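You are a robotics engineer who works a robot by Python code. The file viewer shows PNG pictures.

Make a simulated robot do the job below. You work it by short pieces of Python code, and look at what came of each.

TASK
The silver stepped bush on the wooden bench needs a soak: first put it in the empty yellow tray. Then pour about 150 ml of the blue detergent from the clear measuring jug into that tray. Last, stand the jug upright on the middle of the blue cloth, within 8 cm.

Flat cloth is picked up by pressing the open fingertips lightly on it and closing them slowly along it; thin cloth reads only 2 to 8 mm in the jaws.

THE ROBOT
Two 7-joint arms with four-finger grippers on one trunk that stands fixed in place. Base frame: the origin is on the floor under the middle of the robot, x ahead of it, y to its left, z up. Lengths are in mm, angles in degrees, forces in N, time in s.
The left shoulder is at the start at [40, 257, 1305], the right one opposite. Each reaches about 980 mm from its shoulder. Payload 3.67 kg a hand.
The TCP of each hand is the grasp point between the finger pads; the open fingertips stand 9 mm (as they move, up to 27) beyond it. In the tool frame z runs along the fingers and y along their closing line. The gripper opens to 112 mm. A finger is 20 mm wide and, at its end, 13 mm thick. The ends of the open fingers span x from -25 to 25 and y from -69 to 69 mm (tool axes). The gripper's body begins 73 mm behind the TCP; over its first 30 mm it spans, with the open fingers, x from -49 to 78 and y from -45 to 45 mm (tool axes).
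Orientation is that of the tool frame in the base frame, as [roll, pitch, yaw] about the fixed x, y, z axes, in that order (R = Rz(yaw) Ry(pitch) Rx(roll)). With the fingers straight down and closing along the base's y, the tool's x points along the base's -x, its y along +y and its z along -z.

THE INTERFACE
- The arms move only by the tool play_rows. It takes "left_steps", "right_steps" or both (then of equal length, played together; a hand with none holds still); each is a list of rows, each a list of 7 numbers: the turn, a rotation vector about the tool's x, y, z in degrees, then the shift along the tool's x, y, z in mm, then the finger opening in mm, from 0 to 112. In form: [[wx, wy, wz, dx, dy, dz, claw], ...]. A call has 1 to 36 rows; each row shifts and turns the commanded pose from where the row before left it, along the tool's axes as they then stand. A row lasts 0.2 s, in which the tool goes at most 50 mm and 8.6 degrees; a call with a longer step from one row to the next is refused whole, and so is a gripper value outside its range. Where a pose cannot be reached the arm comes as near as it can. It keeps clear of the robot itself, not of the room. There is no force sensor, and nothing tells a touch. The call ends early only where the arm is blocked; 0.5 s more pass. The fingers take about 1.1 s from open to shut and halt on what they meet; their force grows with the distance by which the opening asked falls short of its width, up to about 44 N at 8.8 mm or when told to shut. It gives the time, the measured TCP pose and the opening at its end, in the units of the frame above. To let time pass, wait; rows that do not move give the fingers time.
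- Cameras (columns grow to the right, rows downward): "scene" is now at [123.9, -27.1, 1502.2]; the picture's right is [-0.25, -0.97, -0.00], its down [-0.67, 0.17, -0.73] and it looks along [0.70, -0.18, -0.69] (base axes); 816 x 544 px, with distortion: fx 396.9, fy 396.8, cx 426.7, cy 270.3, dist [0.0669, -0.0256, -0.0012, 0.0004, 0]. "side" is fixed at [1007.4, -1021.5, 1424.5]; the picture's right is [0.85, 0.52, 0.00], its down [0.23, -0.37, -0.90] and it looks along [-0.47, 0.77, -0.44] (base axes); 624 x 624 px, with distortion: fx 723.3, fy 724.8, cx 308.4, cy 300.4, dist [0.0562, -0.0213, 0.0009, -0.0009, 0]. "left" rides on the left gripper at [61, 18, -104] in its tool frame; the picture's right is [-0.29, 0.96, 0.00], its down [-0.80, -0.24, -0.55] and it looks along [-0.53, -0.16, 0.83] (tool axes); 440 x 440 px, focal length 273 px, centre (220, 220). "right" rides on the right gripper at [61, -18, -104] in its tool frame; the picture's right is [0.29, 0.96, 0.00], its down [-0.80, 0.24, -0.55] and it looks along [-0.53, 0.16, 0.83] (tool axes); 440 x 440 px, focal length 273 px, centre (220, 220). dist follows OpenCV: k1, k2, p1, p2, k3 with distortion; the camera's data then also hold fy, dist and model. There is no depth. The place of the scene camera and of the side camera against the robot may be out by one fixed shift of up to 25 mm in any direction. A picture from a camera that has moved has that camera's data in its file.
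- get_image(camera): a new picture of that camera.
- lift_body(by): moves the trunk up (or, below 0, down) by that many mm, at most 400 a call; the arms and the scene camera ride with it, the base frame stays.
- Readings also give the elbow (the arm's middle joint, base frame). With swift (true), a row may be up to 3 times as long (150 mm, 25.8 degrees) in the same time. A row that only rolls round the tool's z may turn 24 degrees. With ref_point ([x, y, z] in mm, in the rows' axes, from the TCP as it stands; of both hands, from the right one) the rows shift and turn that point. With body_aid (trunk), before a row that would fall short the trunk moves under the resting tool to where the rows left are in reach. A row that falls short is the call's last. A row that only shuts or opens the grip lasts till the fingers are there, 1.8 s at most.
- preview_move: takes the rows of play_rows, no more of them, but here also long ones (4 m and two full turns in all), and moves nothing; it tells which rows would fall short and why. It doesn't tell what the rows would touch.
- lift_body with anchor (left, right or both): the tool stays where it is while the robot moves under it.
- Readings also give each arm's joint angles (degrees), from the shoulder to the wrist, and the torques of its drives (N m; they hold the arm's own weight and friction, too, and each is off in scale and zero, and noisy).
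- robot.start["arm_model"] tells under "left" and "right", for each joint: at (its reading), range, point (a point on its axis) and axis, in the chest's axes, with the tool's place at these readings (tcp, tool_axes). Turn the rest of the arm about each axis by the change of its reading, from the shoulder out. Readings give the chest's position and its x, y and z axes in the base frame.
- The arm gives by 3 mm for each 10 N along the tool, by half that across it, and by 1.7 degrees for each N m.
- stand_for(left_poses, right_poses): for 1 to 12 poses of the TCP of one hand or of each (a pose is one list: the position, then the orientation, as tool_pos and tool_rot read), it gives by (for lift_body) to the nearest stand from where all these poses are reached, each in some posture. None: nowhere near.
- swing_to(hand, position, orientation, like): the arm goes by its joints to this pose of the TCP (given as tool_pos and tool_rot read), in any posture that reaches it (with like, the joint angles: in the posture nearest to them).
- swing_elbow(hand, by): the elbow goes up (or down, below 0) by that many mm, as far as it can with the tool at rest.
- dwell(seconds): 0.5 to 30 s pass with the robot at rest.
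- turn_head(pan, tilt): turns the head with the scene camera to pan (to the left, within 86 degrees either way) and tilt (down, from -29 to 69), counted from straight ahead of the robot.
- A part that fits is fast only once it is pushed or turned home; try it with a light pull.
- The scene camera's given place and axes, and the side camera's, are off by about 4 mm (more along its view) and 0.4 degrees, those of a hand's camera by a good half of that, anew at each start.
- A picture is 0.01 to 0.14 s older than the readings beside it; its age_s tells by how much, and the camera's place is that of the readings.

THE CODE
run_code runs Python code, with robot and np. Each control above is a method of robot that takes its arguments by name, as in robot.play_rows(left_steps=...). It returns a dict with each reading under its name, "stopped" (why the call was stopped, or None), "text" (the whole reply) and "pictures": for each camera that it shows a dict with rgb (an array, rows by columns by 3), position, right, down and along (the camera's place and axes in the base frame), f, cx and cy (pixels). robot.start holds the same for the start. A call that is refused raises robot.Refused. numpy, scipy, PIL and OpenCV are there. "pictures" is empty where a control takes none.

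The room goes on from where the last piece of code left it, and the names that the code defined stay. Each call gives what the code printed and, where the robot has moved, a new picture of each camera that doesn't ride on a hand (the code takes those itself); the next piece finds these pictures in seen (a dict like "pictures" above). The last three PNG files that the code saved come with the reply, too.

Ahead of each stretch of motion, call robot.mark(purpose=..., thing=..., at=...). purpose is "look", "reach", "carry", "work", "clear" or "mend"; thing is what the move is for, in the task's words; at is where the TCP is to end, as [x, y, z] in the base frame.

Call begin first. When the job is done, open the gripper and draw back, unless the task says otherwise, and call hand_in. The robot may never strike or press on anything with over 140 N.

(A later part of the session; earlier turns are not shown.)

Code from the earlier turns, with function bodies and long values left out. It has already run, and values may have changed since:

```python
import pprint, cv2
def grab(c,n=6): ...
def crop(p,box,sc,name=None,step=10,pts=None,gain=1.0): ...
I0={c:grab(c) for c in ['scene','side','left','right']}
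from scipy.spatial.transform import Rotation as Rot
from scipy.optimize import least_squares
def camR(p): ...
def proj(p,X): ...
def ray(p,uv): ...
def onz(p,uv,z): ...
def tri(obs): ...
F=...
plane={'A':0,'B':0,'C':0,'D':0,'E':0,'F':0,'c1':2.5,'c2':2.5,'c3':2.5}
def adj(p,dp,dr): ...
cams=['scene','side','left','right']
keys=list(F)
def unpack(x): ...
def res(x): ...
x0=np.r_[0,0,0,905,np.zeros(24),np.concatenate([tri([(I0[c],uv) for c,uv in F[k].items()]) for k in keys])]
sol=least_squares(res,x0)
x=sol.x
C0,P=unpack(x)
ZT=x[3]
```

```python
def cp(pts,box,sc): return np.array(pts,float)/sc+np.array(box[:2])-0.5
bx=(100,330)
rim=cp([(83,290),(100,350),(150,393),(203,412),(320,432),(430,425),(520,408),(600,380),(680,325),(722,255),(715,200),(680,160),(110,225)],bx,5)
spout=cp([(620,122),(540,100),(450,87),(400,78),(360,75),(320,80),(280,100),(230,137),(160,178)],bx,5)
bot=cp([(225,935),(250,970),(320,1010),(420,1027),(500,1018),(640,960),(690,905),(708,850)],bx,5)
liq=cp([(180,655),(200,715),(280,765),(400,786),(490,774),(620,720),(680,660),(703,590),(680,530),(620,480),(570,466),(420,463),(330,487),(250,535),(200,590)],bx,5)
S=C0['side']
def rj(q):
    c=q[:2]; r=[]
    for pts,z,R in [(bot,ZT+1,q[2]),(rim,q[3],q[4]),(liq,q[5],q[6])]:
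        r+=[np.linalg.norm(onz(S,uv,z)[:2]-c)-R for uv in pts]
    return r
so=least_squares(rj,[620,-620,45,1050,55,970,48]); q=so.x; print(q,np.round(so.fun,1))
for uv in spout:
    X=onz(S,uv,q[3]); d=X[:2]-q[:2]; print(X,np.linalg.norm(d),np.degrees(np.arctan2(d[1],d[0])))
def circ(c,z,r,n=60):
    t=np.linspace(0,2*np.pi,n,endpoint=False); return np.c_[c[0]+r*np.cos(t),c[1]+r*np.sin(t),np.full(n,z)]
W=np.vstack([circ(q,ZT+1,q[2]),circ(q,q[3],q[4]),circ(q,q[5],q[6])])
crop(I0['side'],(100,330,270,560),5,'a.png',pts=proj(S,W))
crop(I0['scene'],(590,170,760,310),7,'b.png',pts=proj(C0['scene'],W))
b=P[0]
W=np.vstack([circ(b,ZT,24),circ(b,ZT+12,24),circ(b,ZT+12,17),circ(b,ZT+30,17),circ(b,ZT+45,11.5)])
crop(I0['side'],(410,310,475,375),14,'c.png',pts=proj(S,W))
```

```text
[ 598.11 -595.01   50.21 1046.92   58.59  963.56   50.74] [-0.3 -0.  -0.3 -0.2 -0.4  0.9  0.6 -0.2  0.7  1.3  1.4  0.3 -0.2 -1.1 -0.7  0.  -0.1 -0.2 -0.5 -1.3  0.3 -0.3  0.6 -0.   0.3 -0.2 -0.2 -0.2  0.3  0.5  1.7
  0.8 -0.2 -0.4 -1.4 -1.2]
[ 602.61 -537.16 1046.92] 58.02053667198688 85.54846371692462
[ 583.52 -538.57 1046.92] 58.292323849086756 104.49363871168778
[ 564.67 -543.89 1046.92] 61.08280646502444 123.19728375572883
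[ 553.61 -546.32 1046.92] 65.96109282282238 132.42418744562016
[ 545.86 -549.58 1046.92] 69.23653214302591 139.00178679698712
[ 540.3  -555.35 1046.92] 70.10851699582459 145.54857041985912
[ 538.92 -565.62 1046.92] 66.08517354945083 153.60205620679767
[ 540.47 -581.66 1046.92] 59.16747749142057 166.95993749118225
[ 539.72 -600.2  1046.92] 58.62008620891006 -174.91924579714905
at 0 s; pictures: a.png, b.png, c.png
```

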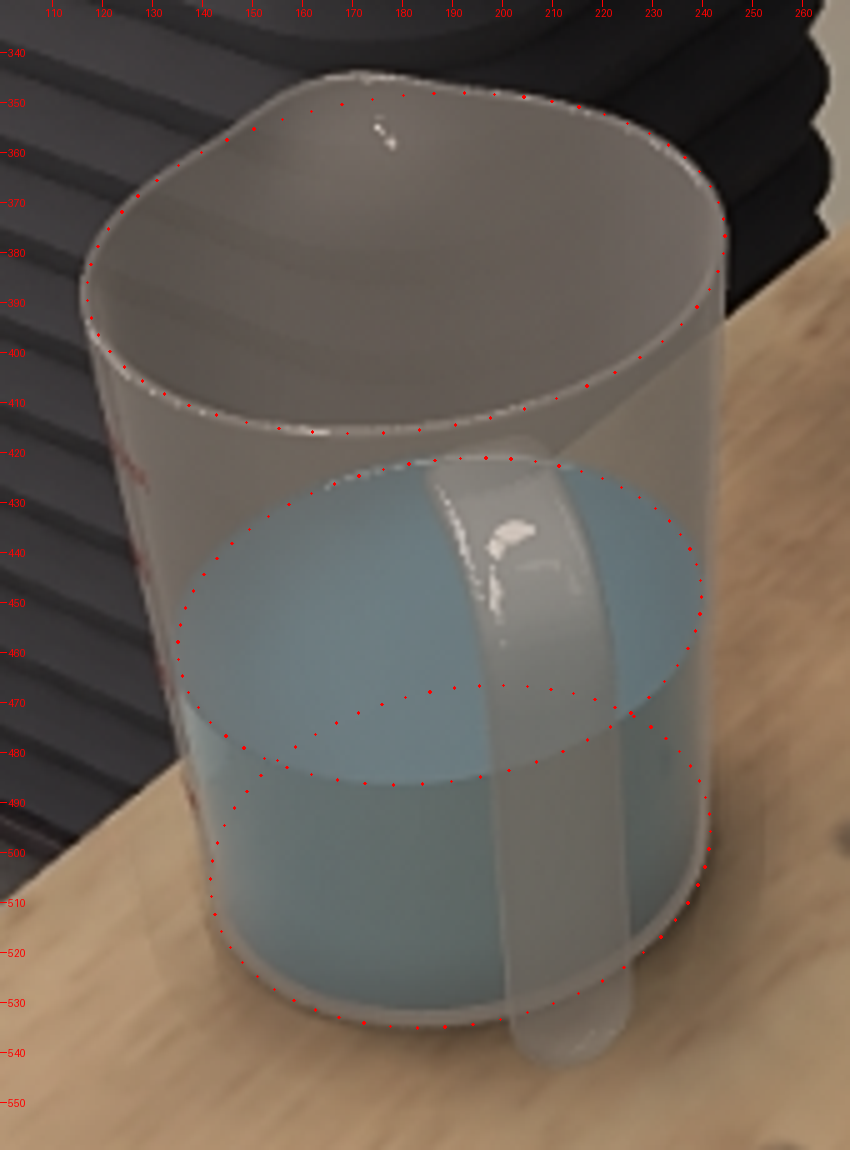

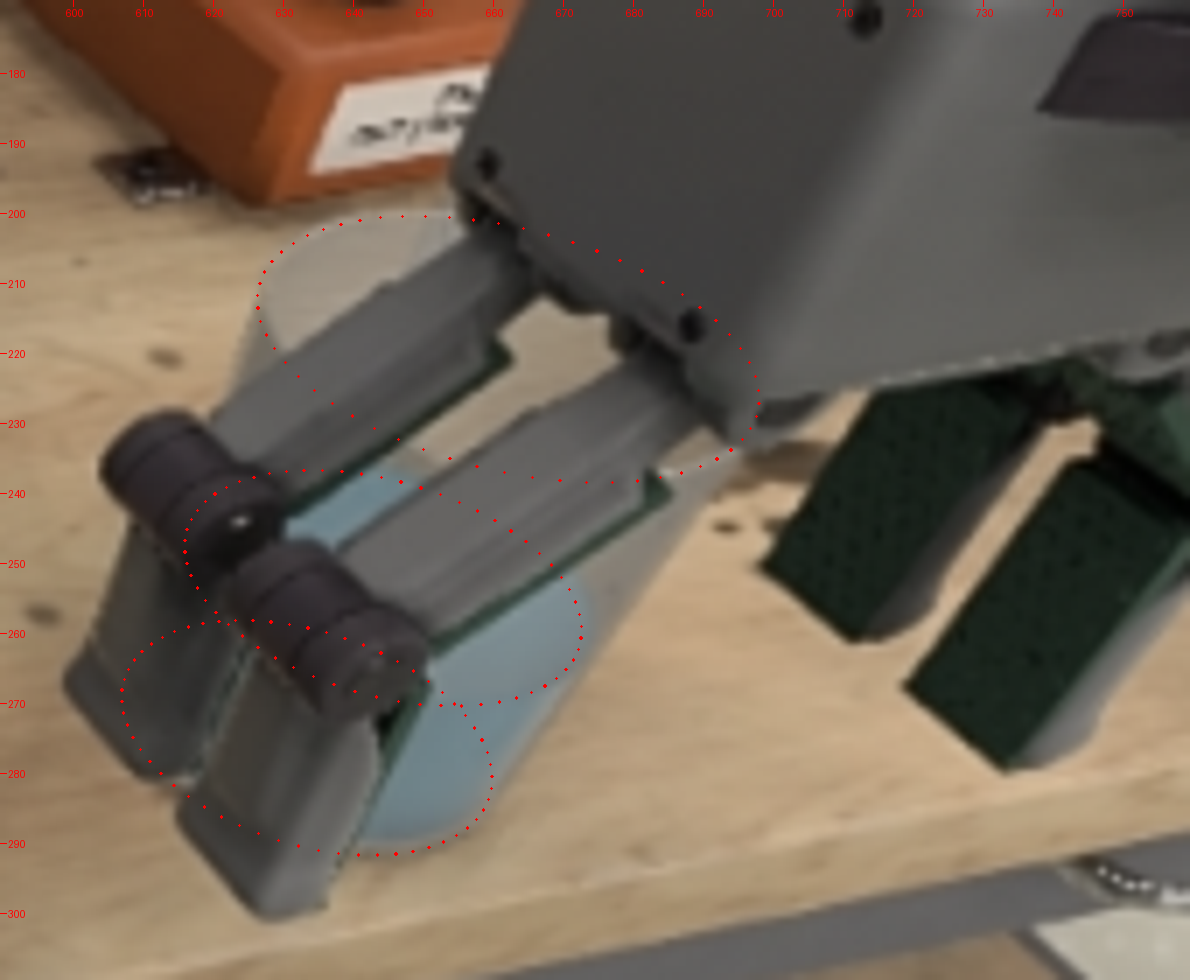

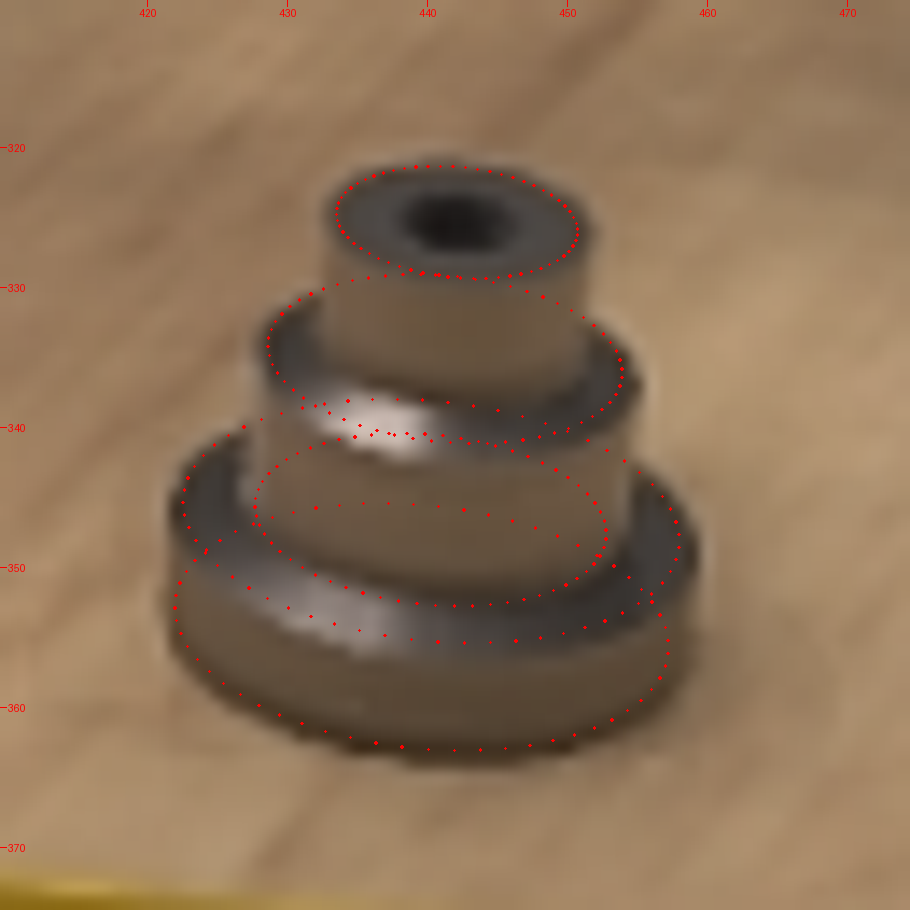

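```python
AM=robot.start['arm_model']
CH=np.array(robot.start['chest position']); CA=np.array(robot.start['chest axes']).T
def fk(h,qq,full=False):
    m=AM[h]; R=np.eye(3); t=np.zeros(3); pts=[]
    for a,p,ax,v in zip(m['at'],m['point'],m['axis'],qq):
        p=np.array(p);ax=np.array(ax)/np.linalg.norm(ax); pts.append(CH+CA@(R@p+t))
        Ri=Rot.from_rotvec(ax*np.radians(v-a)).as_matrix(); t=t+R@(p-Ri@p); R=R@Ri
    pos=CH+CA@(R@np.array(m['tcp'])+t); RR=CA@R@np.array(m['tool_axes']).T
    return (pos,RR,pts) if full else (pos,RR)
print(fk('right',AM['right']['at']))
def ik(h,pos,R,q0,w=0.02):
    rg=np.array(AM[h]['range']); q0=np.clip(q0,rg[:,0]+1e-3,rg[:,1]-1e-3)
    def f(qq):
        p,RR=fk(h,qq); return np.r_[p-pos,np.degrees(Rot.from_matrix(RR@R.T).as_rotvec())*4,w*(qq-q0)]
    s=least_squares(f,q0,bounds=(rg[:,0],rg[:,1])); return s.x,np.linalg.norm(s.fun[:6])
def Rdown(xhead):  # fingers down, tool x heading
    a=np.radians(xhead); xx=np.array([np.cos(a),np.sin(a),0]); zz=np.array([0,0,-1.]); return np.c_[xx,np.cross(zz,xx),zz]
def rpy(R): return Rot.from_matrix(R).as_euler('xyz',degrees=True)
def Rr(e): return Rot.from_euler('xyz',e,degrees=True).as_matrix()
def hd(a): return np.array([np.cos(np.radians(a)),np.sin(np.radians(a)),0])
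for j4 in [2,6,10,14,20,25,30,40]:
    qq=np.array(AM['right']['at']);qq[3]=j4; pts=fk('right',qq,True)[2]; print(j4,np.linalg.norm(pts[5]-pts[1]))
JC=np.array([598.1,-595,ZT])
for off in [0,180]:
    print('off',off)
    qq=np.array(AM['right']['at'])
    seq=[('bush',[702,-190,947],Rdown(190)),('tray',[724,-370,950],Rdown(190)),('mid',[690,-520,1100],Rdown(165-off/2)),('handle',JC+86*hd(-37)+[0,0,106],Rdown(143-off)),
     ('m2',[720,-350,1100],Rdown(100-off)),('m3',[700,-100,1100],Rdown(60-off)),('cloth',np.array([700,211,ZT+108])-86*hd(35),Rdown(35-off))]
    for n,p,R in seq:
        qq,e=ik('right',np.array(p),R,qq); print(n,qq.round(0),round(e,1),fk('right',qq,True)[2][3], robot.stand_for(right_poses=[list(map(float,p))+rpy(R).tolist()])['text'][:150])
```

```text
(array([ 357.16, -355.93, 1195.5 ]), array([[-1.,  0.,  0.],
       [ 0.,  1., -0.],
       [-0., -0., -1.]]))
2 751.9812527707301
6 753.325219582514
10 753.7551000049762
14 753.2703629437505
20 750.829962945856
25 747.230235442327
30 742.2140672150185
40 727.9737946221495
off 0
bush [  62.   23.  -60.   62. -121.   93. -159.] 0.0 [ 343.6  -369.45 1164.19] by: -100.0
tray [  82.   38.  -95.   54.  -90.   77. -172.] 7.6 [ 334.37 -445.74 1257.96] by: -100.0
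mid [  93.   50.  -93.   53.  -88.   91. -162.] 0.0 [ 289.49 -505.97 1315.61] by: 0.0
handle [  84.   48.  -92.   30.  -86.   83. -161.] 0.0 [ 298.55 -495.18 1276.62] by: None
m2 [ 93.  39. -93.  59. -88.  90. -80.] 0.0 [ 332.83 -453.35 1317.43] by: 0.0
m3 [ 93.  20. -93.  62. -87.  90. -18.] 0.0 [ 381.9  -343.76 1320.63] by: 0.0
cloth [ 86. -13. -95.  41. -90.  84.  20.] 0.0 [ 373.64 -143.82 1275.64] by: None
off 180
bush [  62.   23.  -60.   62. -121.   93. -159.] 0.0 [ 343.6  -369.45 1164.19] by: -100.0
tray [  82.   38.  -95.   54.  -90.   77. -172.] 7.6 [ 334.37 -445.74 1257.96] by: -100.0
mid [ 93.  50. -93.  53. -88.  91. -72.] 0.0 [ 289.53 -505.88 1316.57] by: 0.0
handle [ 85.  48. -94.  30. -85.  83.  19.] 0.0 [ 298.81 -495.04 1277.91] by: None
m2 [ 94.  39. -94.  59. -87.  90. 100.] 0.0 [ 332.72 -453.27 1320.82] by: 0.0
m3 [ 94.  20. -94.  62. -85.  89. 162.] 0.0 [ 381.7  -343.57 1325.18] by: 0.0
cloth [ 101.  -23. -147.   34.  -22.   71.  172.] 53.2 [ 356.45 -102.69 1337.73] by: None
at 0 s; pictures: scene, side
```

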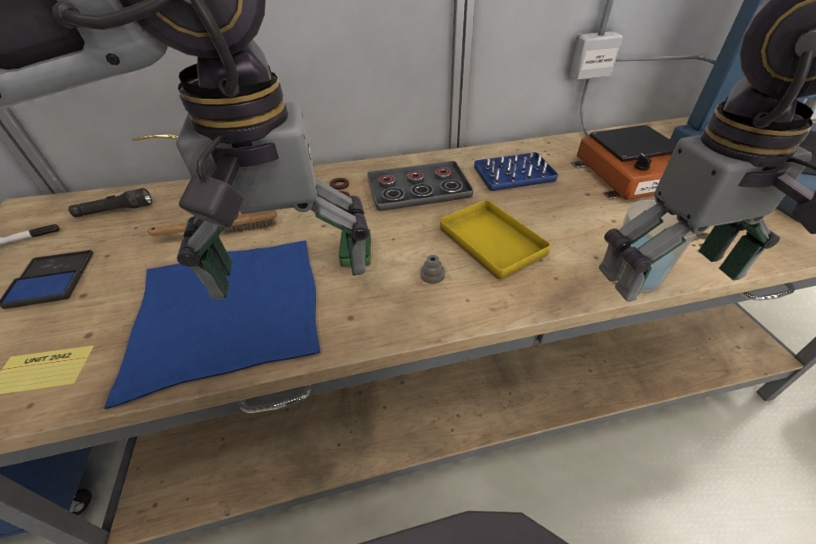

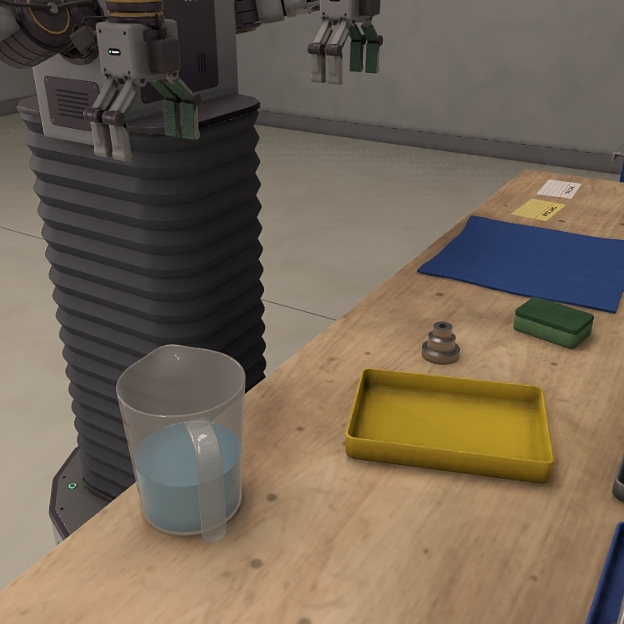

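```python
from scipy.spatial.transform import Slerp
CMD={h:(np.array(robot.start[h+'_tool_pos']),Rr(robot.start[h+'_tool_rot'])) for h in ['left','right']}
def rows_from(poses,claws,start):
    p0,R0=start; rows=[]
    for (p,R),c in zip(poses,claws):
        w=np.degrees(Rot.from_matrix(R0.T@R).as_rotvec()); d=R0.T@(np.array(p)-p0)
        rows.append([float(v) for v in np.r_[w,d,c]]); p0,R0=np.array(p,float),R
    return rows
def prev(poses,h='right'):
    r=robot.preview_move(**{h+'_steps':rows_from(poses,[60]*len(poses),CMD[h])}); return r
r=prev([([702,-190,1010],Rdown(170)),([702,-190,947],Rdown(170))]); print(r)
r=prev([([724,-370,1010],Rdown(170)),([724,-370,947],Rdown(170))]); print(r['text'])
H=JC+86*hd(-37)+[0,0,106]
r=prev([(H+[0,0,90],Rdown(143)),(H,Rdown(143))]); print(r['text'])
r=prev([([600,-200,1100],Rdown(90)),(np.array([700,211,ZT+108])-86*hd(35),Rdown(35))]); print(r['text'])
```

```text
{'stopped': None, 'text': 'every row is in reach', 'every row is in reach': '', 'pictures': {}}
every row is in reach
every row is in reach
right hand would fall short: row 2 (row 2: the arm would meet the other arm; short by 14.0 mm and 2.0 degrees; the last pose is in reach with the trunk moved by -50.0 mm; with body_aid the robot looks for a place from which the rows are in reach)
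at 0 s; pictures: scene, side
```

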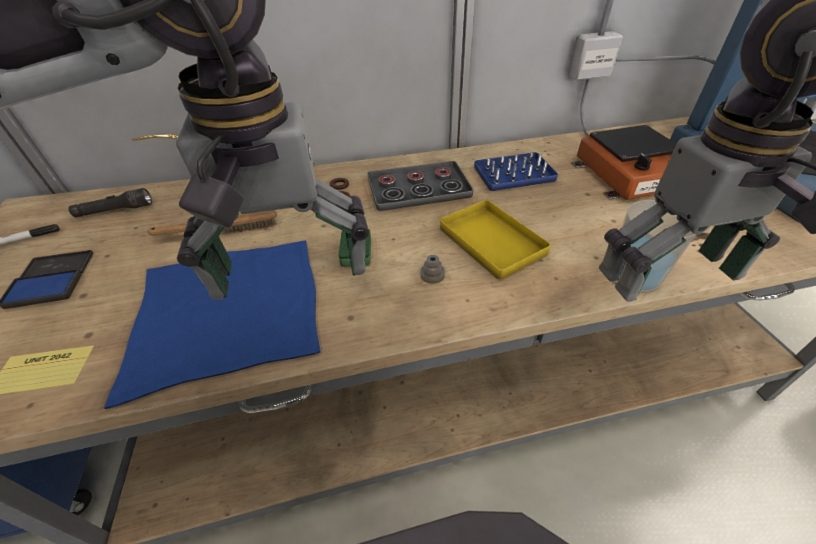

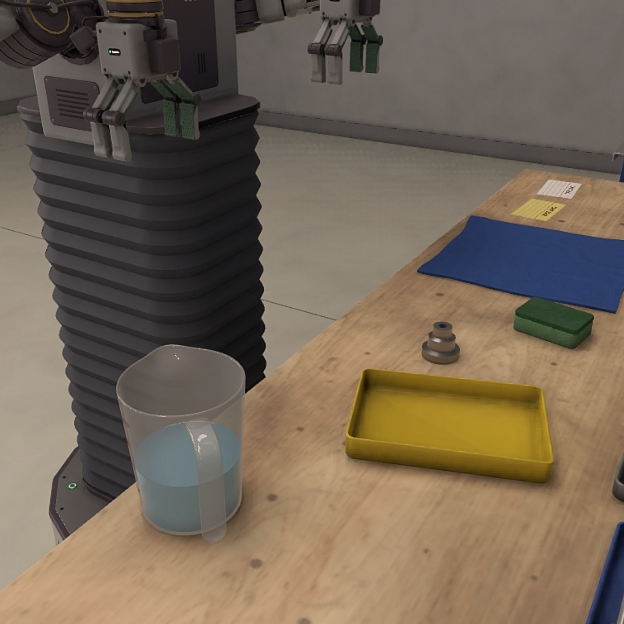

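```python
from scipy.interpolate import CubicSpline, PchipInterpolator
from scipy.spatial.transform import RotationSpline
def ease(n,a=0.3):
    t=np.linspace(0,1,2001); v=np.minimum(1,np.minimum(t,1-t)/a); v=v*v*(3-2*v)*0.85+0.15*np.sqrt(v); s=np.cumsum(v); s=(s-s[0])/(s[-1]-s[0])
    return np.interp(np.arange(1,n+1)/n,t,s)
def path(start,wps,n,a=0.3,rw=3.0):
    Ps=np.array([start[0]]+[w[0] for w in wps],float); Rs=Rot.from_matrix([start[1]]+[w[1] for w in wps])
    L=[0]
    for i in range(len(wps)):
        L.append(L[-1]+max(1e-3,np.hypot(np.linalg.norm(Ps[i+1]-Ps[i]),rw*np.degrees((Rs[i].inv()*Rs[i+1]).magnitude()))))
    L=np.array(L)/L[-1]; s=np.clip(ease(n,a),0,1)
    pp=PchipInterpolator(L,Ps)(s); rr=Slerp(L,Rs)(s).as_matrix()
    return list(zip(pp,rr))
def stats(rows):
    a=np.array(rows); return len(a),np.linalg.norm(a[:,:3],axis=1).max().round(1),np.linalg.norm(a[:,3:6],axis=1).max().round(1)
LAST=None
def show(r):
    for k in ['stopped','t','right_tool_pos','right_tool_rot','right_gripper_width','right_joint angles','right_joint torques','right_elbow','chest position']: print(k,r.get(k))
def go(poses,claws,left=None,dry=False,**kw):
    global LAST
    if np.isscalar(claws): claws=[claws]*len(poses)
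    a={'right_steps':rows_from(poses,claws,CMD['right'])}
    if left is not None: a['left_steps']=rows_from(left,[112]*len(left),CMD['left'])
    pv=robot.preview_move(**a)['text']; print({k:stats(v) for k,v in a.items()},pv)
    if dry or 'every row is in reach' not in pv: return None
    r=robot.play_rows(**a,**kw); LAST=r; show(r)
    CMD['right']=poses[-1]
    if left is not None: CMD['left']=left[-1]
    return r
LP=np.array([370,420,1230.])
a={'right_steps':rows_from([([600,-250,1100],Rdown(143)),([640,-100,1100],Rdown(90)),(np.array([700,211,ZT+108])-86*hd(35),Rdown(35))],[60]*3,CMD['right']),
   'left_steps':rows_from([(LP,Rdown(180))]*3,[112]*3,CMD['left'])}
print(robot.preview_move(**a)['text'])
B=np.array([701.7,-190.2,ZT])
n=16
pr=path(CMD['right'],[(B+[-70,-25,190],Rdown(168)),(B+[0,0,105],Rdown(165))],n)
pl=path(CMD['left'],[(LP,Rdown(180))],n)
robot.mark(purpose='reach',thing='silver stepped bush',at=[701.7,-190.2,946.5])
r=go(pr,np.linspace(108,66,n),left=pl)
I1={c:grab(c) for c in ['scene','side','right']}
crop(I1['right'],(0,0,440,440),2,'a.png',step=40,pts=proj(adj(I1['right'],np.zeros(3),np.zeros(3)),np.vstack([circ(B,ZT+45,12.5),circ(B,ZT+12,25)])))
crop(I1['scene'],(590,170,760,310),7,'b.png')
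```

```text
every row is in reach
{'right_steps': (16, np.float64(1.4), np.float64(39.7)), 'left_steps': (16, np.float64(0.0), np.float64(34.5))} right hand would fall short: row 12, 13, 14, 15 (row 12: joint 1, 2 at its end (1 is at the shoulder); short by 18.0 mm and 0.0 degrees; another posture of the arm reaches the last pose; with body_aid the robot looks for a place from which the rows are in reach)
at 0 s; pictures: scene, side, a.png, b.png
```

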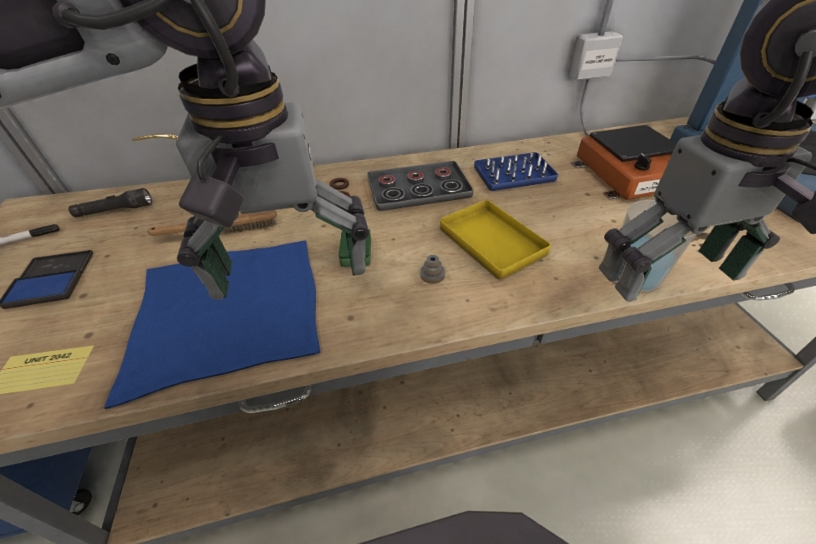

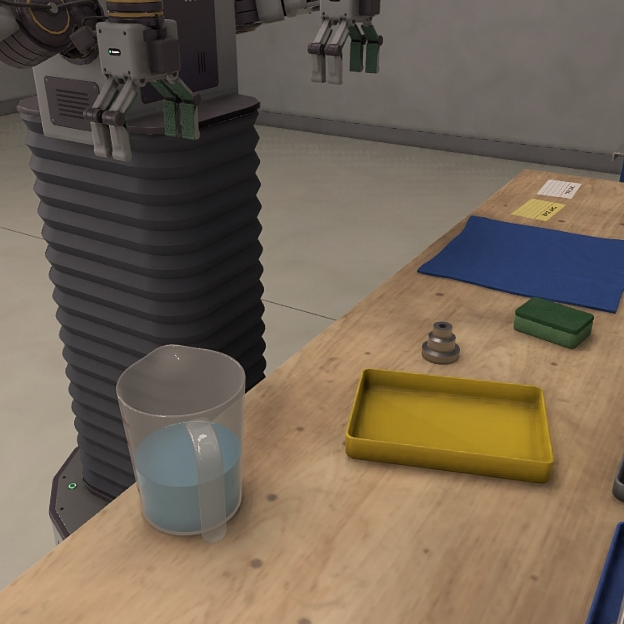

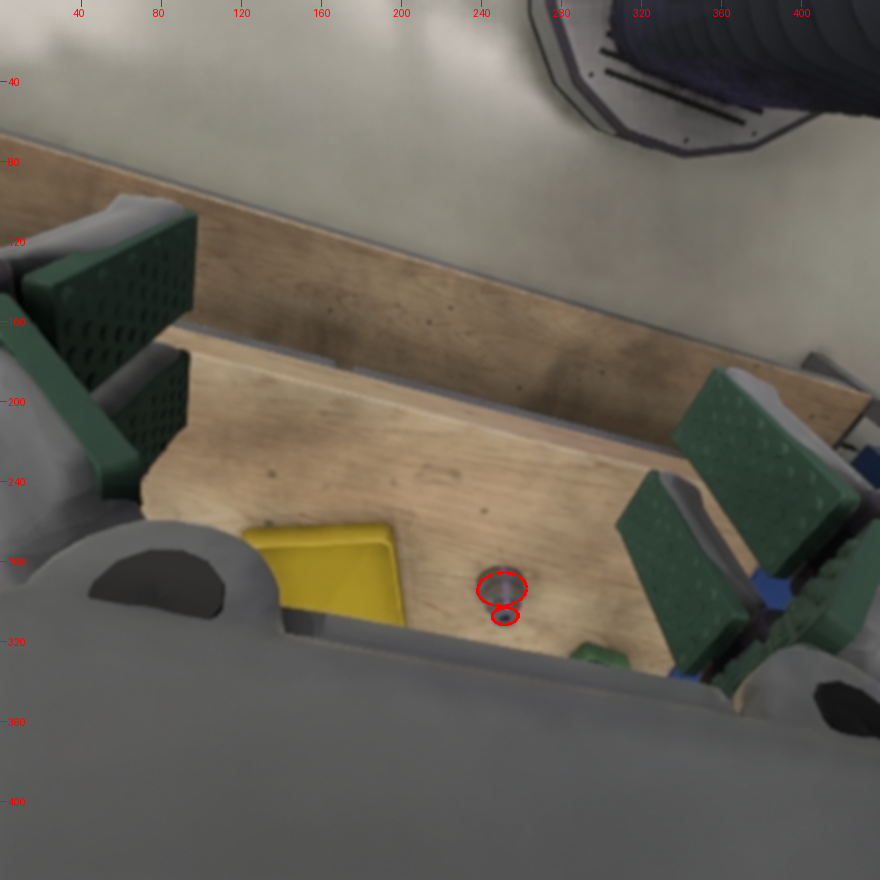

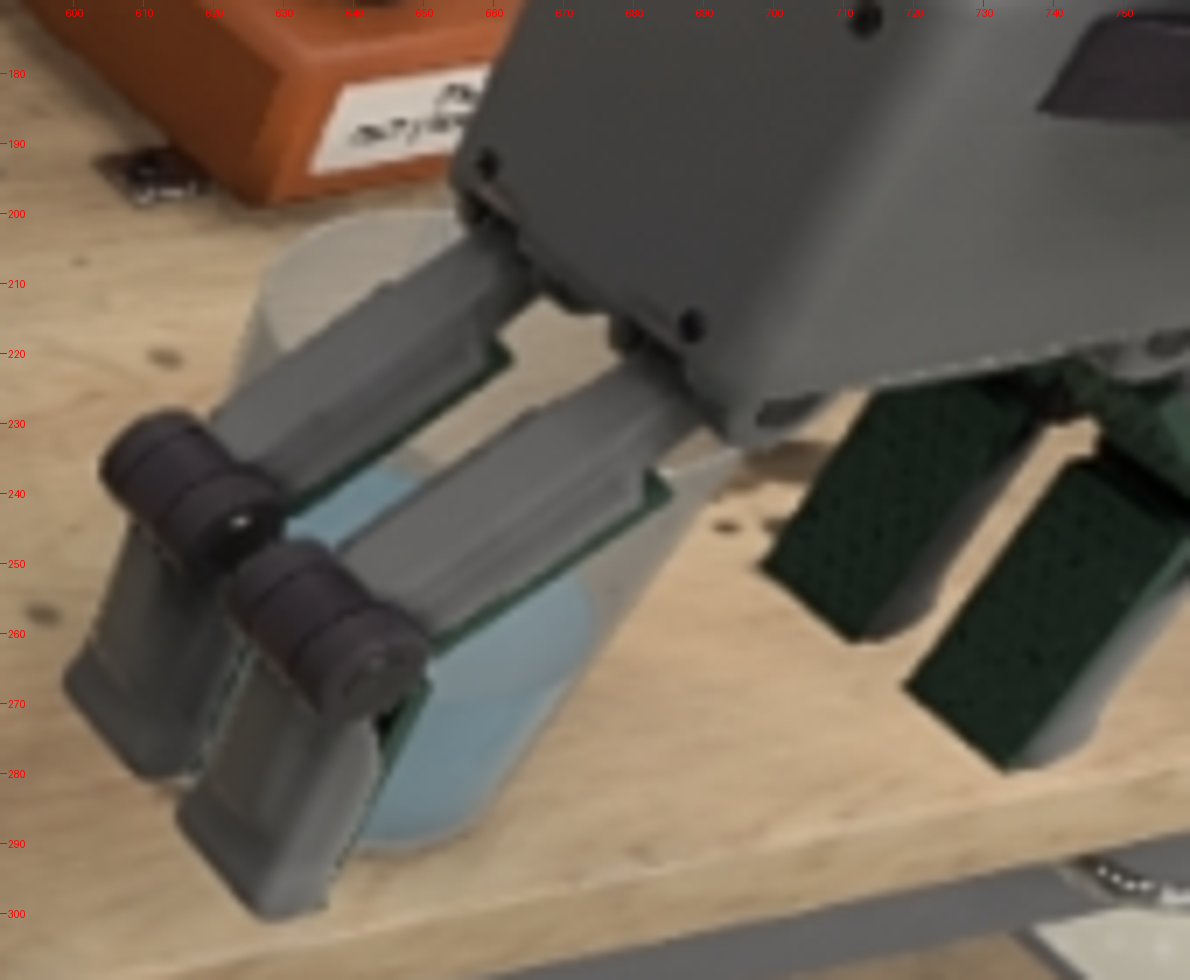

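```python
for n in [14,16,20]:
  for wps in [[(B+[0,0,105],Rdown(165))],[(B+[-70,-25,190],Rdown(168)),(B+[0,0,105],Rdown(165))],[(B+[-40,-60,170],Rdown(172)),(B+[0,0,105],Rdown(170))]]:
    pr=path(CMD['right'],wps,n); pl=path(CMD['left'],[(LP,Rdown(180))],n)
    go(pr,66,dry=True); go(pr,66,left=pl,dry=True)
```

```text
{'right_steps': (14, np.float64(1.5), np.float64(42.2))} every row is in reach
{'right_steps': (14, np.float64(1.5), np.float64(42.2)), 'left_steps': (14, np.float64(0.0), np.float64(39.4))} every row is in reach
{'right_steps': (14, np.float64(1.6), np.float64(45.5))} every row is in reach
{'right_steps': (14, np.float64(1.6), np.float64(45.5)), 'left_steps': (14, np.float64(0.0), np.float64(39.4))} every row is in reach
{'right_steps': (14, np.float64(1.0), np.float64(47.5))} every row is in reach
{'right_steps': (14, np.float64(1.0), np.float64(47.5)), 'left_steps': (14, np.float64(0.0), np.float64(39.4))} every row is in reach
{'right_steps': (16, np.float64(1.3), np.float64(36.9))} every row is in reach
{'right_steps': (16, np.float64(1.3), np.float64(36.9)), 'left_steps': (16, np.float64(0.0), np.float64(34.5))} every row is in reach
{'right_steps': (16, np.float64(1.4), np.float64(39.7))} every row is in reach
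{'right_steps': (16, np.float64(1.4), np.float64(39.7)), 'left_steps': (16, np.float64(0.0), np.float64(34.5))} every row is in reach
{'right_steps': (16, np.float64(0.9), np.float64(41.8))} every row is in reach
{'right_steps': (16, np.float64(0.9), np.float64(41.8)), 'left_steps': (16, np.float64(0.0), np.float64(34.5))} every row is in reach
{'right_steps': (20, np.float64(1.1), np.float64(29.5))} every row is in reach
{'right_steps': (20, np.float64(1.1), np.float64(29.5)), 'left_steps': (20, np.float64(0.0), np.float64(27.6))} every row is in reach
{'right_steps': (20, np.float64(1.1), np.float64(31.8))} every row is in reach
{'right_steps': (20, np.float64(1.1), np.float64(31.8)), 'left_steps': (20, np.float64(0.0), np.float64(27.6))} every row is in reach
{'right_steps': (20, np.float64(0.7), np.float64(33.4))} every row is in reach
{'right_steps': (20, np.float64(0.7), np.float64(33.4)), 'left_steps': (20, np.float64(0.0), np.float64(27.6))} every row is in reach
at 0 s; pictures: scene, side
```

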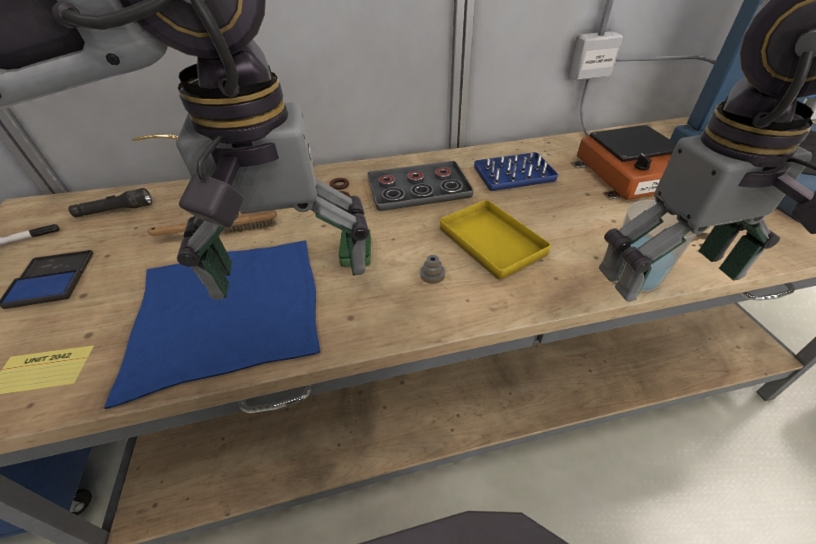

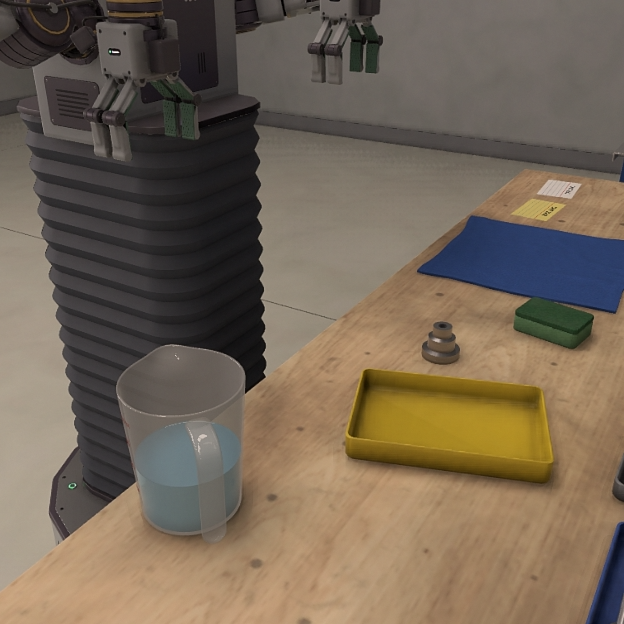

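```python
n=16
pr=path(CMD['right'],[(B+[-40,-20,160],Rdown(167)),(B+[0,0,105],Rdown(165))],n); pl=path(CMD['left'],[(LP,Rdown(180))],n)
cl=np.r_[np.linspace(106,66,10),[66]*6]
for i in range(3): go(pr,cl,left=pl,dry=True)
robot.mark(purpose='reach',thing='silver stepped bush',at=[701.7,-190.2,946.5])
r=go(pr,cl,left=pl)
if r:
    I1={c:grab(c) for c in ['scene','side','right']}
    crop(I1['right'],(0,0,440,440),2,'a.png',step=40,pts=proj(I1['right'],np.vstack([circ(B,ZT+45,12.5),circ(B,ZT+12,25)])))
    crop(I1['scene'],(590,170,760,310),7,'b.png')
```

```text
{'right_steps': (16, np.float64(1.4), np.float64(39.6)), 'left_steps': (16, np.float64(0.0), np.float64(34.5))} right hand would fall short: row 12, 13, 14, 15 (row 12: joint 1, 2 at its end (1 is at the shoulder); short by 18.0 mm and 1.0 degrees; another posture of the arm reaches the last pose; with body_aid the robot looks for a place from which the rows are in reach)
{'right_steps': (16, np.float64(1.4), np.float64(39.6)), 'left_steps': (16, np.float64(0.0), np.float64(34.5))} right hand would fall short: row 12, 13, 14, 15 (row 12: joint 1, 2 at its end (1 is at the shoulder); short by 18.0 mm and 1.0 degrees; another posture of the arm reaches the last pose; with body_aid the robot looks for a place from which the rows are in reach)
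{'right_steps': (16, np.float64(1.4), np.float64(39.6)), 'left_steps': (16, np.float64(0.0), np.float64(34.5))} right hand would fall short: row 12, 13, 14, 15 (row 12: joint 1, 2 at its end (1 is at the shoulder); short by 18.0 mm and 1.0 degrees; another posture of the arm reaches the last pose; with body_aid the robot looks for a place from which the rows are in reach)
{'right_steps': (16, np.float64(1.4), np.float64(39.6)), 'left_steps': (16, np.float64(0.0), np.float64(34.5))} right hand would fall short: row 12, 13, 14, 15 (row 12: joint 1, 2 at its end (1 is at the shoulder); short by 18.0 mm and 1.0 degrees; another posture of the arm reaches the last pose; with body_aid the robot looks for a place from which the rows are in reach)
at 0 s; pictures: scene, side
```

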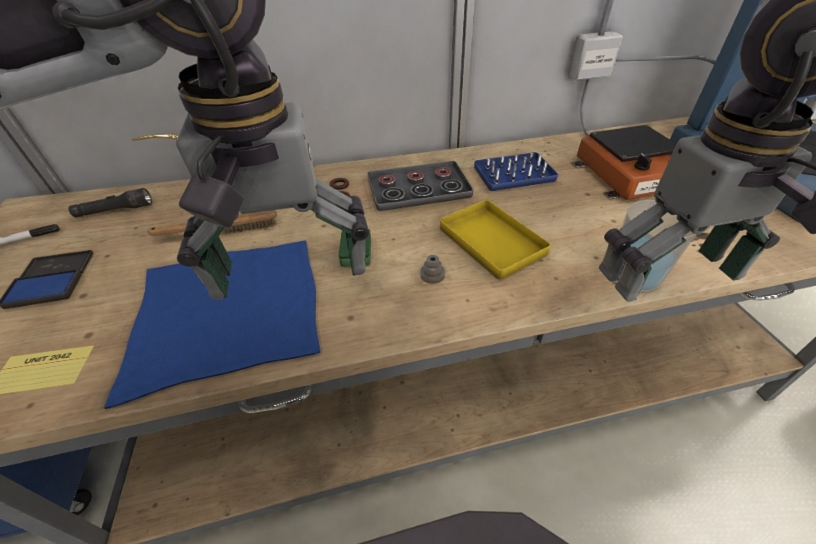

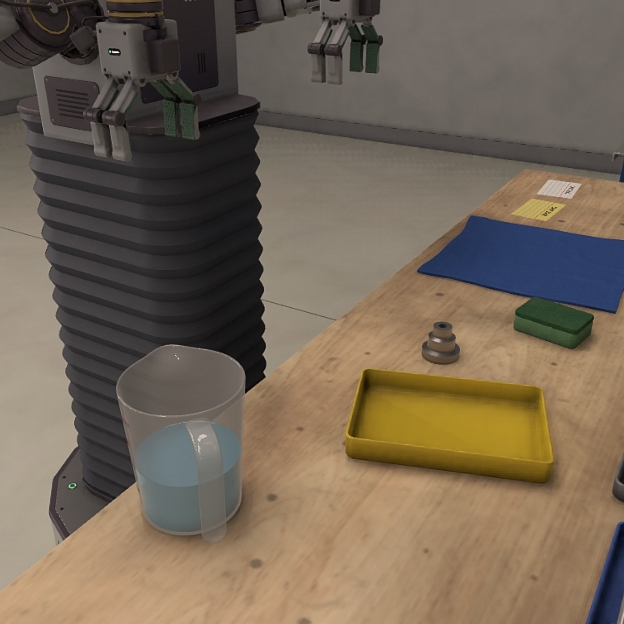

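```python
for nm,c in [('66',66),('112',112),('90',90),('ramp',cl),('fast',np.r_[95,80,[66]*14])]:
    print(nm); go(pr,c,left=pl,dry=True); go(pr,c,dry=True)
pr2=path(CMD['right'],[(B+[0,0,105],Rdown(165))],n)
print('direct'); go(pr2,cl,left=pl,dry=True)
```

```text
66
{'right_steps': (16, np.float64(1.4), np.float64(39.6)), 'left_steps': (16, np.float64(0.0), np.float64(34.5))} every row is in reach
{'right_steps': (16, np.float64(1.4), np.float64(39.6))} every row is in reach
112
{'right_steps': (16, np.float64(1.4), np.float64(39.6)), 'left_steps': (16, np.float64(0.0), np.float64(34.5))} every row is in reach
{'right_steps': (16, np.float64(1.4), np.float64(39.6))} every row is in reach
90
{'right_steps': (16, np.float64(1.4), np.float64(39.6)), 'left_steps': (16, np.float64(0.0), np.float64(34.5))} every row is in reach
{'right_steps': (16, np.float64(1.4), np.float64(39.6))} every row is in reach
ramp
{'right_steps': (16, np.float64(1.4), np.float64(39.6)), 'left_steps': (16, np.float64(0.0), np.float64(34.5))} right hand would fall short: row 12, 13, 14, 15 (row 12: joint 1, 2 at its end (1 is at the shoulder); short by 18.0 mm and 1.0 degrees; another posture of the arm reaches the last pose; with body_aid the robot looks for a place from which the rows are in reach)
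{'right_steps': (16, np.float64(1.4), np.float64(39.6))} right hand would fall short: row 12, 13, 14, 15 (row 12: joint 1, 2 at its end (1 is at the shoulder); short by 18.0 mm and 1.0 degrees; another posture of the arm reaches the last pose; with body_aid the robot looks for a place from which the rows are in reach)
fast
{'right_steps': (16, np.float64(1.4), np.float64(39.6)), 'left_steps': (16, np.float64(0.0), np.float64(34.5))} right hand would fall short: row 12, 13, 14, 15 (row 12: joint 1, 2 at its end (1 is at the shoulder); short by 18.0 mm and 1.0 degrees; another posture of the arm reaches the last pose; with body_aid the robot looks for a place from which the rows are in reach)
{'right_steps': (16, np.float64(1.4), np.float64(39.6))} right hand would fall short: row 12, 13, 14, 15 (row 12: joint 1, 2 at its end (1 is at the shoulder); short by 18.0 mm and 1.0 degrees; another posture of the arm reaches the last pose; with body_aid the robot looks for a place from which the rows are in reach)
direct
{'right_steps': (16, np.float64(1.3), np.float64(36.9)), 'left_steps': (16, np.float64(0.0), np.float64(34.5))} right hand would fall short: row 12, 13, 14, 15 (row 12: joint 1, 2 at its end (1 is at the shoulder); short by 9.0 mm and 0.0 degrees; another posture of the arm reaches the last pose; with body_aid the robot looks for a place from which the rows are in reach)
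at 0 s; pictures: scene, side
```

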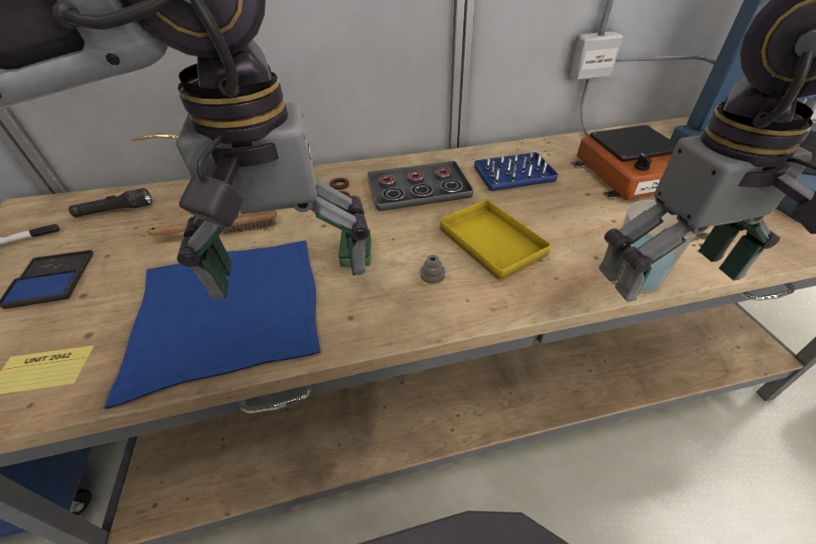

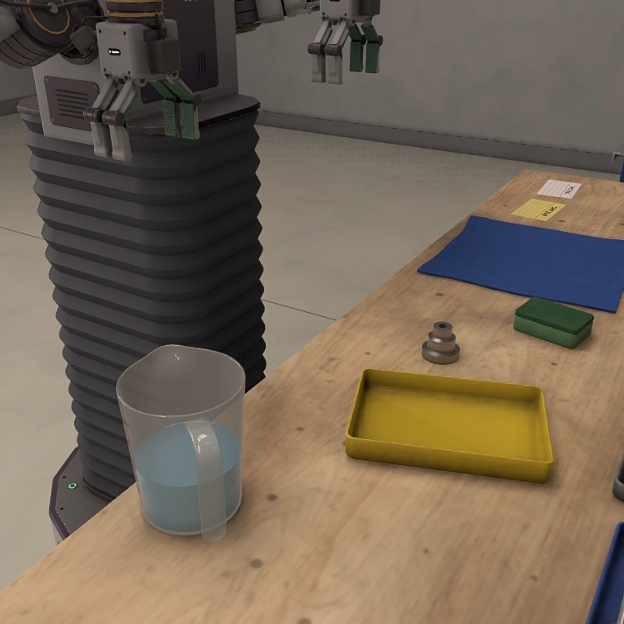

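```python
q0=np.array(AM['right']['at'])
for like in [[75,30,-75,60,-105,90,-140],[65,30,-60,60,-115,90,-140],[80,28,-85,60,-95,90,-140]]:
    q1,e=ik('right',B+[0,0,130],Rdown(165),np.array(like,float),w=0.05); print(q1.round(0),e)
    for s in np.linspace(0,1,7):
        p,R,pts=fk('right',q0+(q1-q0)*s,True); print('  ',p.round(0),R[:,2].round(2),pts[3].round(0))
```

```text
[  77.   28.  -74.   66. -105.   94. -130.] 0.012101754103685585
   [ 357. -356. 1196.] [ 0. -0. -1.] [  36. -596. 1400.]
   [ 425. -383. 1180.] [ 0.07  0.17 -0.98] [  63. -608. 1326.]
   [ 490. -386. 1142.] [ 0.08  0.28 -0.96] [ 112. -599. 1264.]
   [ 553. -359. 1097.] [ 0.05  0.33 -0.94] [ 176. -571. 1221.]
   [ 610. -307. 1057.] [-0.    0.3  -0.95] [ 244. -526. 1203.]
   [ 658. -246. 1033.] [-0.03  0.19 -0.98] [ 308. -466. 1210.]
   [ 702. -190. 1034.] [-0.  0. -1.] [ 358. -395. 1239.]
[  70.   26.  -61.   66. -115.   99. -132.] 0.010135616344971232
   [ 357. -356. 1196.] [ 0. -0. -1.] [  36. -596. 1400.]
   [ 428. -388. 1184.] [ 0.08  0.14 -0.99] [  65. -608. 1324.]
   [ 495. -399. 1151.] [ 0.11  0.23 -0.97] [ 113. -598. 1259.]
   [ 559. -379. 1106.] [ 0.09  0.28 -0.96] [ 175. -569. 1211.]
   [ 617. -329. 1065.] [ 0.04  0.26 -0.96] [ 242. -521. 1186.]
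   [ 665. -261. 1038.] [-0.    0.17 -0.99] [ 304. -457. 1185.]
   [ 702. -190. 1034.] [-0.  0. -1.] [ 354. -383. 1204.]
[  82.   29.  -84.   66.  -97.   89. -129.] 0.015690508860387312
   [ 357. -356. 1196.] [ 0. -0. -1.] [  36. -596. 1400.]
   [ 422. -378. 1176.] [ 0.05  0.19 -0.98] [  63. -608. 1326.]
   [ 486. -376. 1136.] [ 0.05  0.32 -0.95] [ 113. -599. 1265.]
   [ 548. -343. 1090.] [ 0.02  0.37 -0.93] [ 178. -572. 1227.]
   [ 604. -289. 1051.] [-0.03  0.34 -0.94] [ 248. -527. 1215.]
   [ 653. -232. 1029.] [-0.05  0.21 -0.98] [ 312. -468. 1229.]
   [ 702. -190. 1034.] [-0.  0. -1.] [ 360. -400. 1265.]
at 0 s; pictures: none, as the robot has not moved
```

```python
robot.mark(purpose='reach',thing='silver stepped bush',at=[701.7,-190.2,946.5])
tp=B+[0,0,125]; tR=Rdown(165)
r=robot.swing_to(hand='right',position=tp.tolist(),orientation=rpy(tR).tolist(),like=[78,28,-76,66,-103,93,-130]); show(r)
CMD['right']=(tp,tR)
I1={c:grab(c) for c in ['scene','side','right']}
crop(I1['right'],(0,0,440,440),2,'a.png',step=40,pts=proj(I1['right'],np.vstack([circ(B,ZT+45,12.5),circ(B,ZT+12,25)])))
crop(I1['scene'],(590,170,760,310),7,'b.png')
print(I1['scene']['position'],I1['right']['position'])
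```

```text
stopped None
t 6.1
right_tool_pos [702.2, -190.2, 1028.3]
right_tool_rot [180.0, 0.1, 165.1]
right_gripper_width 112.0
right_joint angles [77.3, 29.4, -75.9, 67.6, -103.3, 92.5, -128.6]
right_joint torques [31.29, 0.92, 10.71, 3.29, 0.21, 0.2, -0.01]
right_elbow [355.5, -402.6, 1243.8]
chest position [7.8, -0.9, 1305.0]
[ 126.5  -25.7 1503. ] [ 638.7 -192.  1131.8]
at 6 s; pictures: scene, side, a.png, b.png
```

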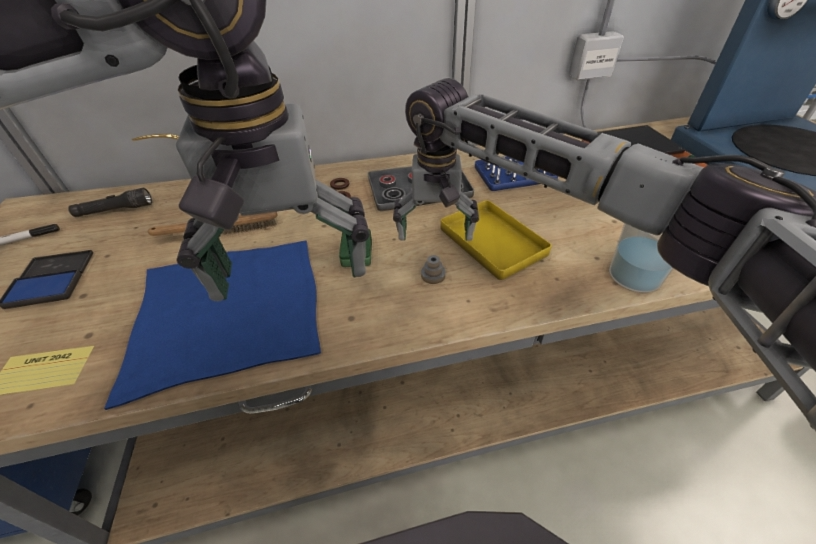

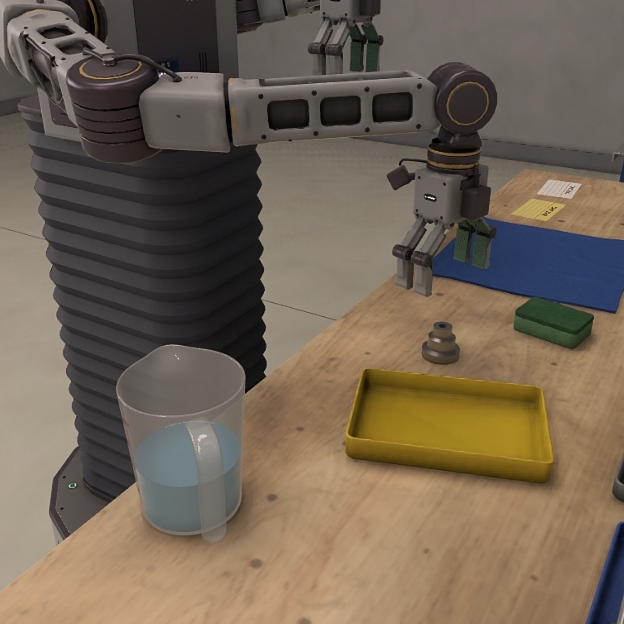

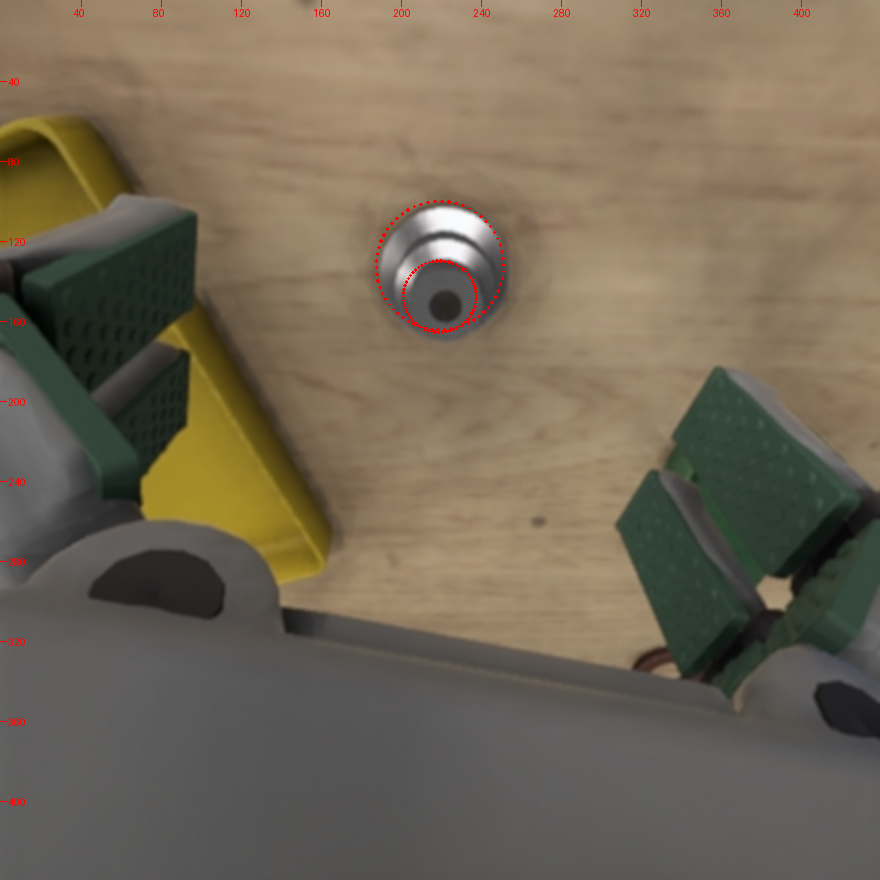

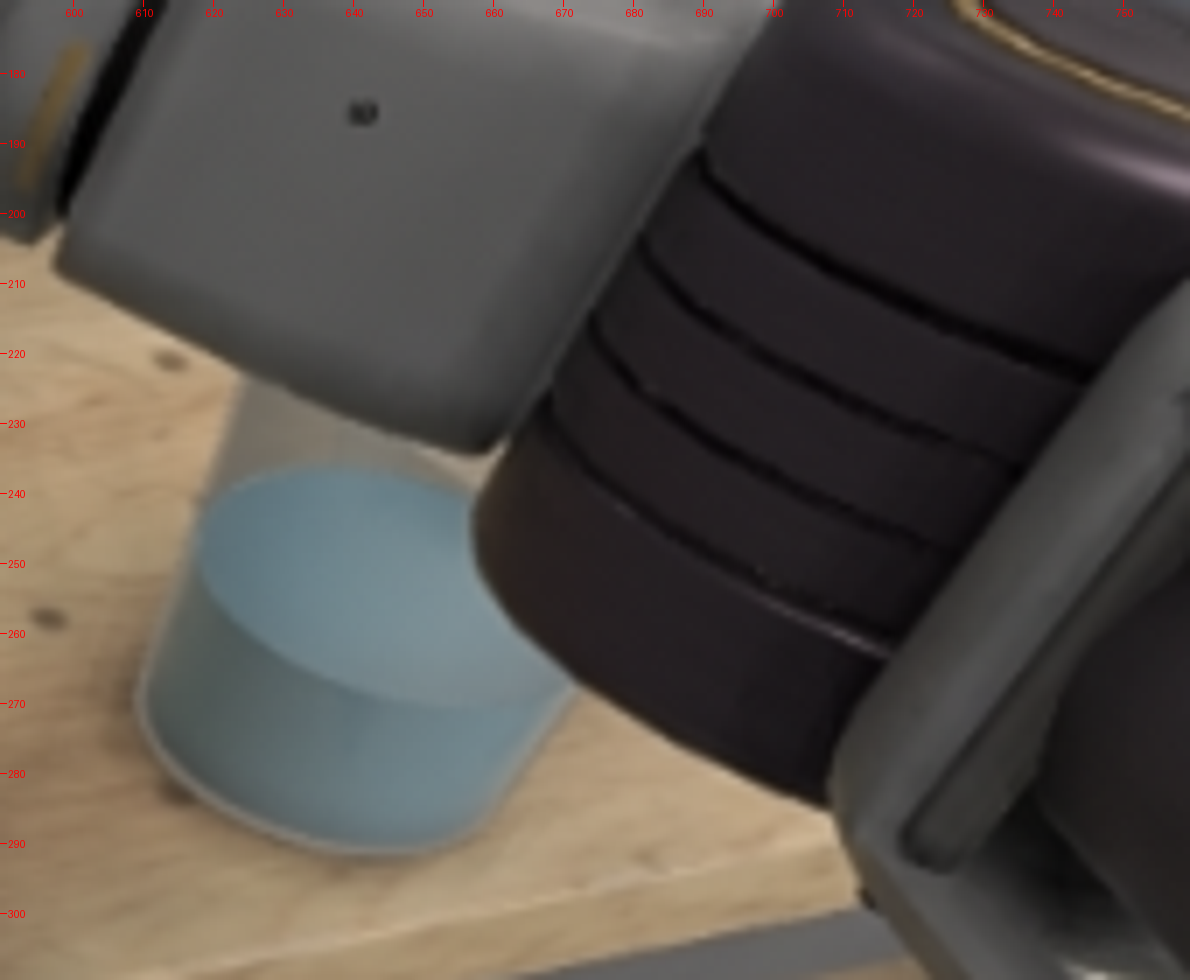

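```python
R1=I1['right']
print(onz(R1,(221.8,152),ZT+45), onz(R1,(268.7,260),ZT), P[keys.index('C')])
print(tri([(R1,(221.8,152)),(S,(442,325.3))]), tri([(R1,(268.7,260)),(S,(553.3,363.3))]))
def fingertips(p,R,w=112,ext=9):
    return np.array([p+R@np.array([x,y*w/2,ext]) for x in [-25,-5,5,25] for y in [-1,1]])
pm=np.array(r['right_tool_pos']);Rm=Rr(r['right_tool_rot'])
crop(I1['side'],(380,200,510,375),7,'a.png',pts=proj(S,fingertips(pm,Rm)),gain=1.4)
crop(R1,(170,80,280,190),8,'b.png',pts=proj(R1,np.vstack([circ(onz(R1,(221.8,152),ZT+45),ZT+z,rr) for z,rr in [(45,12.5),(30,18),(12,25)]])))
```

```text
[ 704.15 -188.49  948.51] [ 842.34 -130.99  903.51] [ 840.95 -132.07  903.3 ]
[ 702.67 -189.19  948.77] [ 841.5  -131.47  903.45]
at 6 s; pictures: a.png, b.png
```

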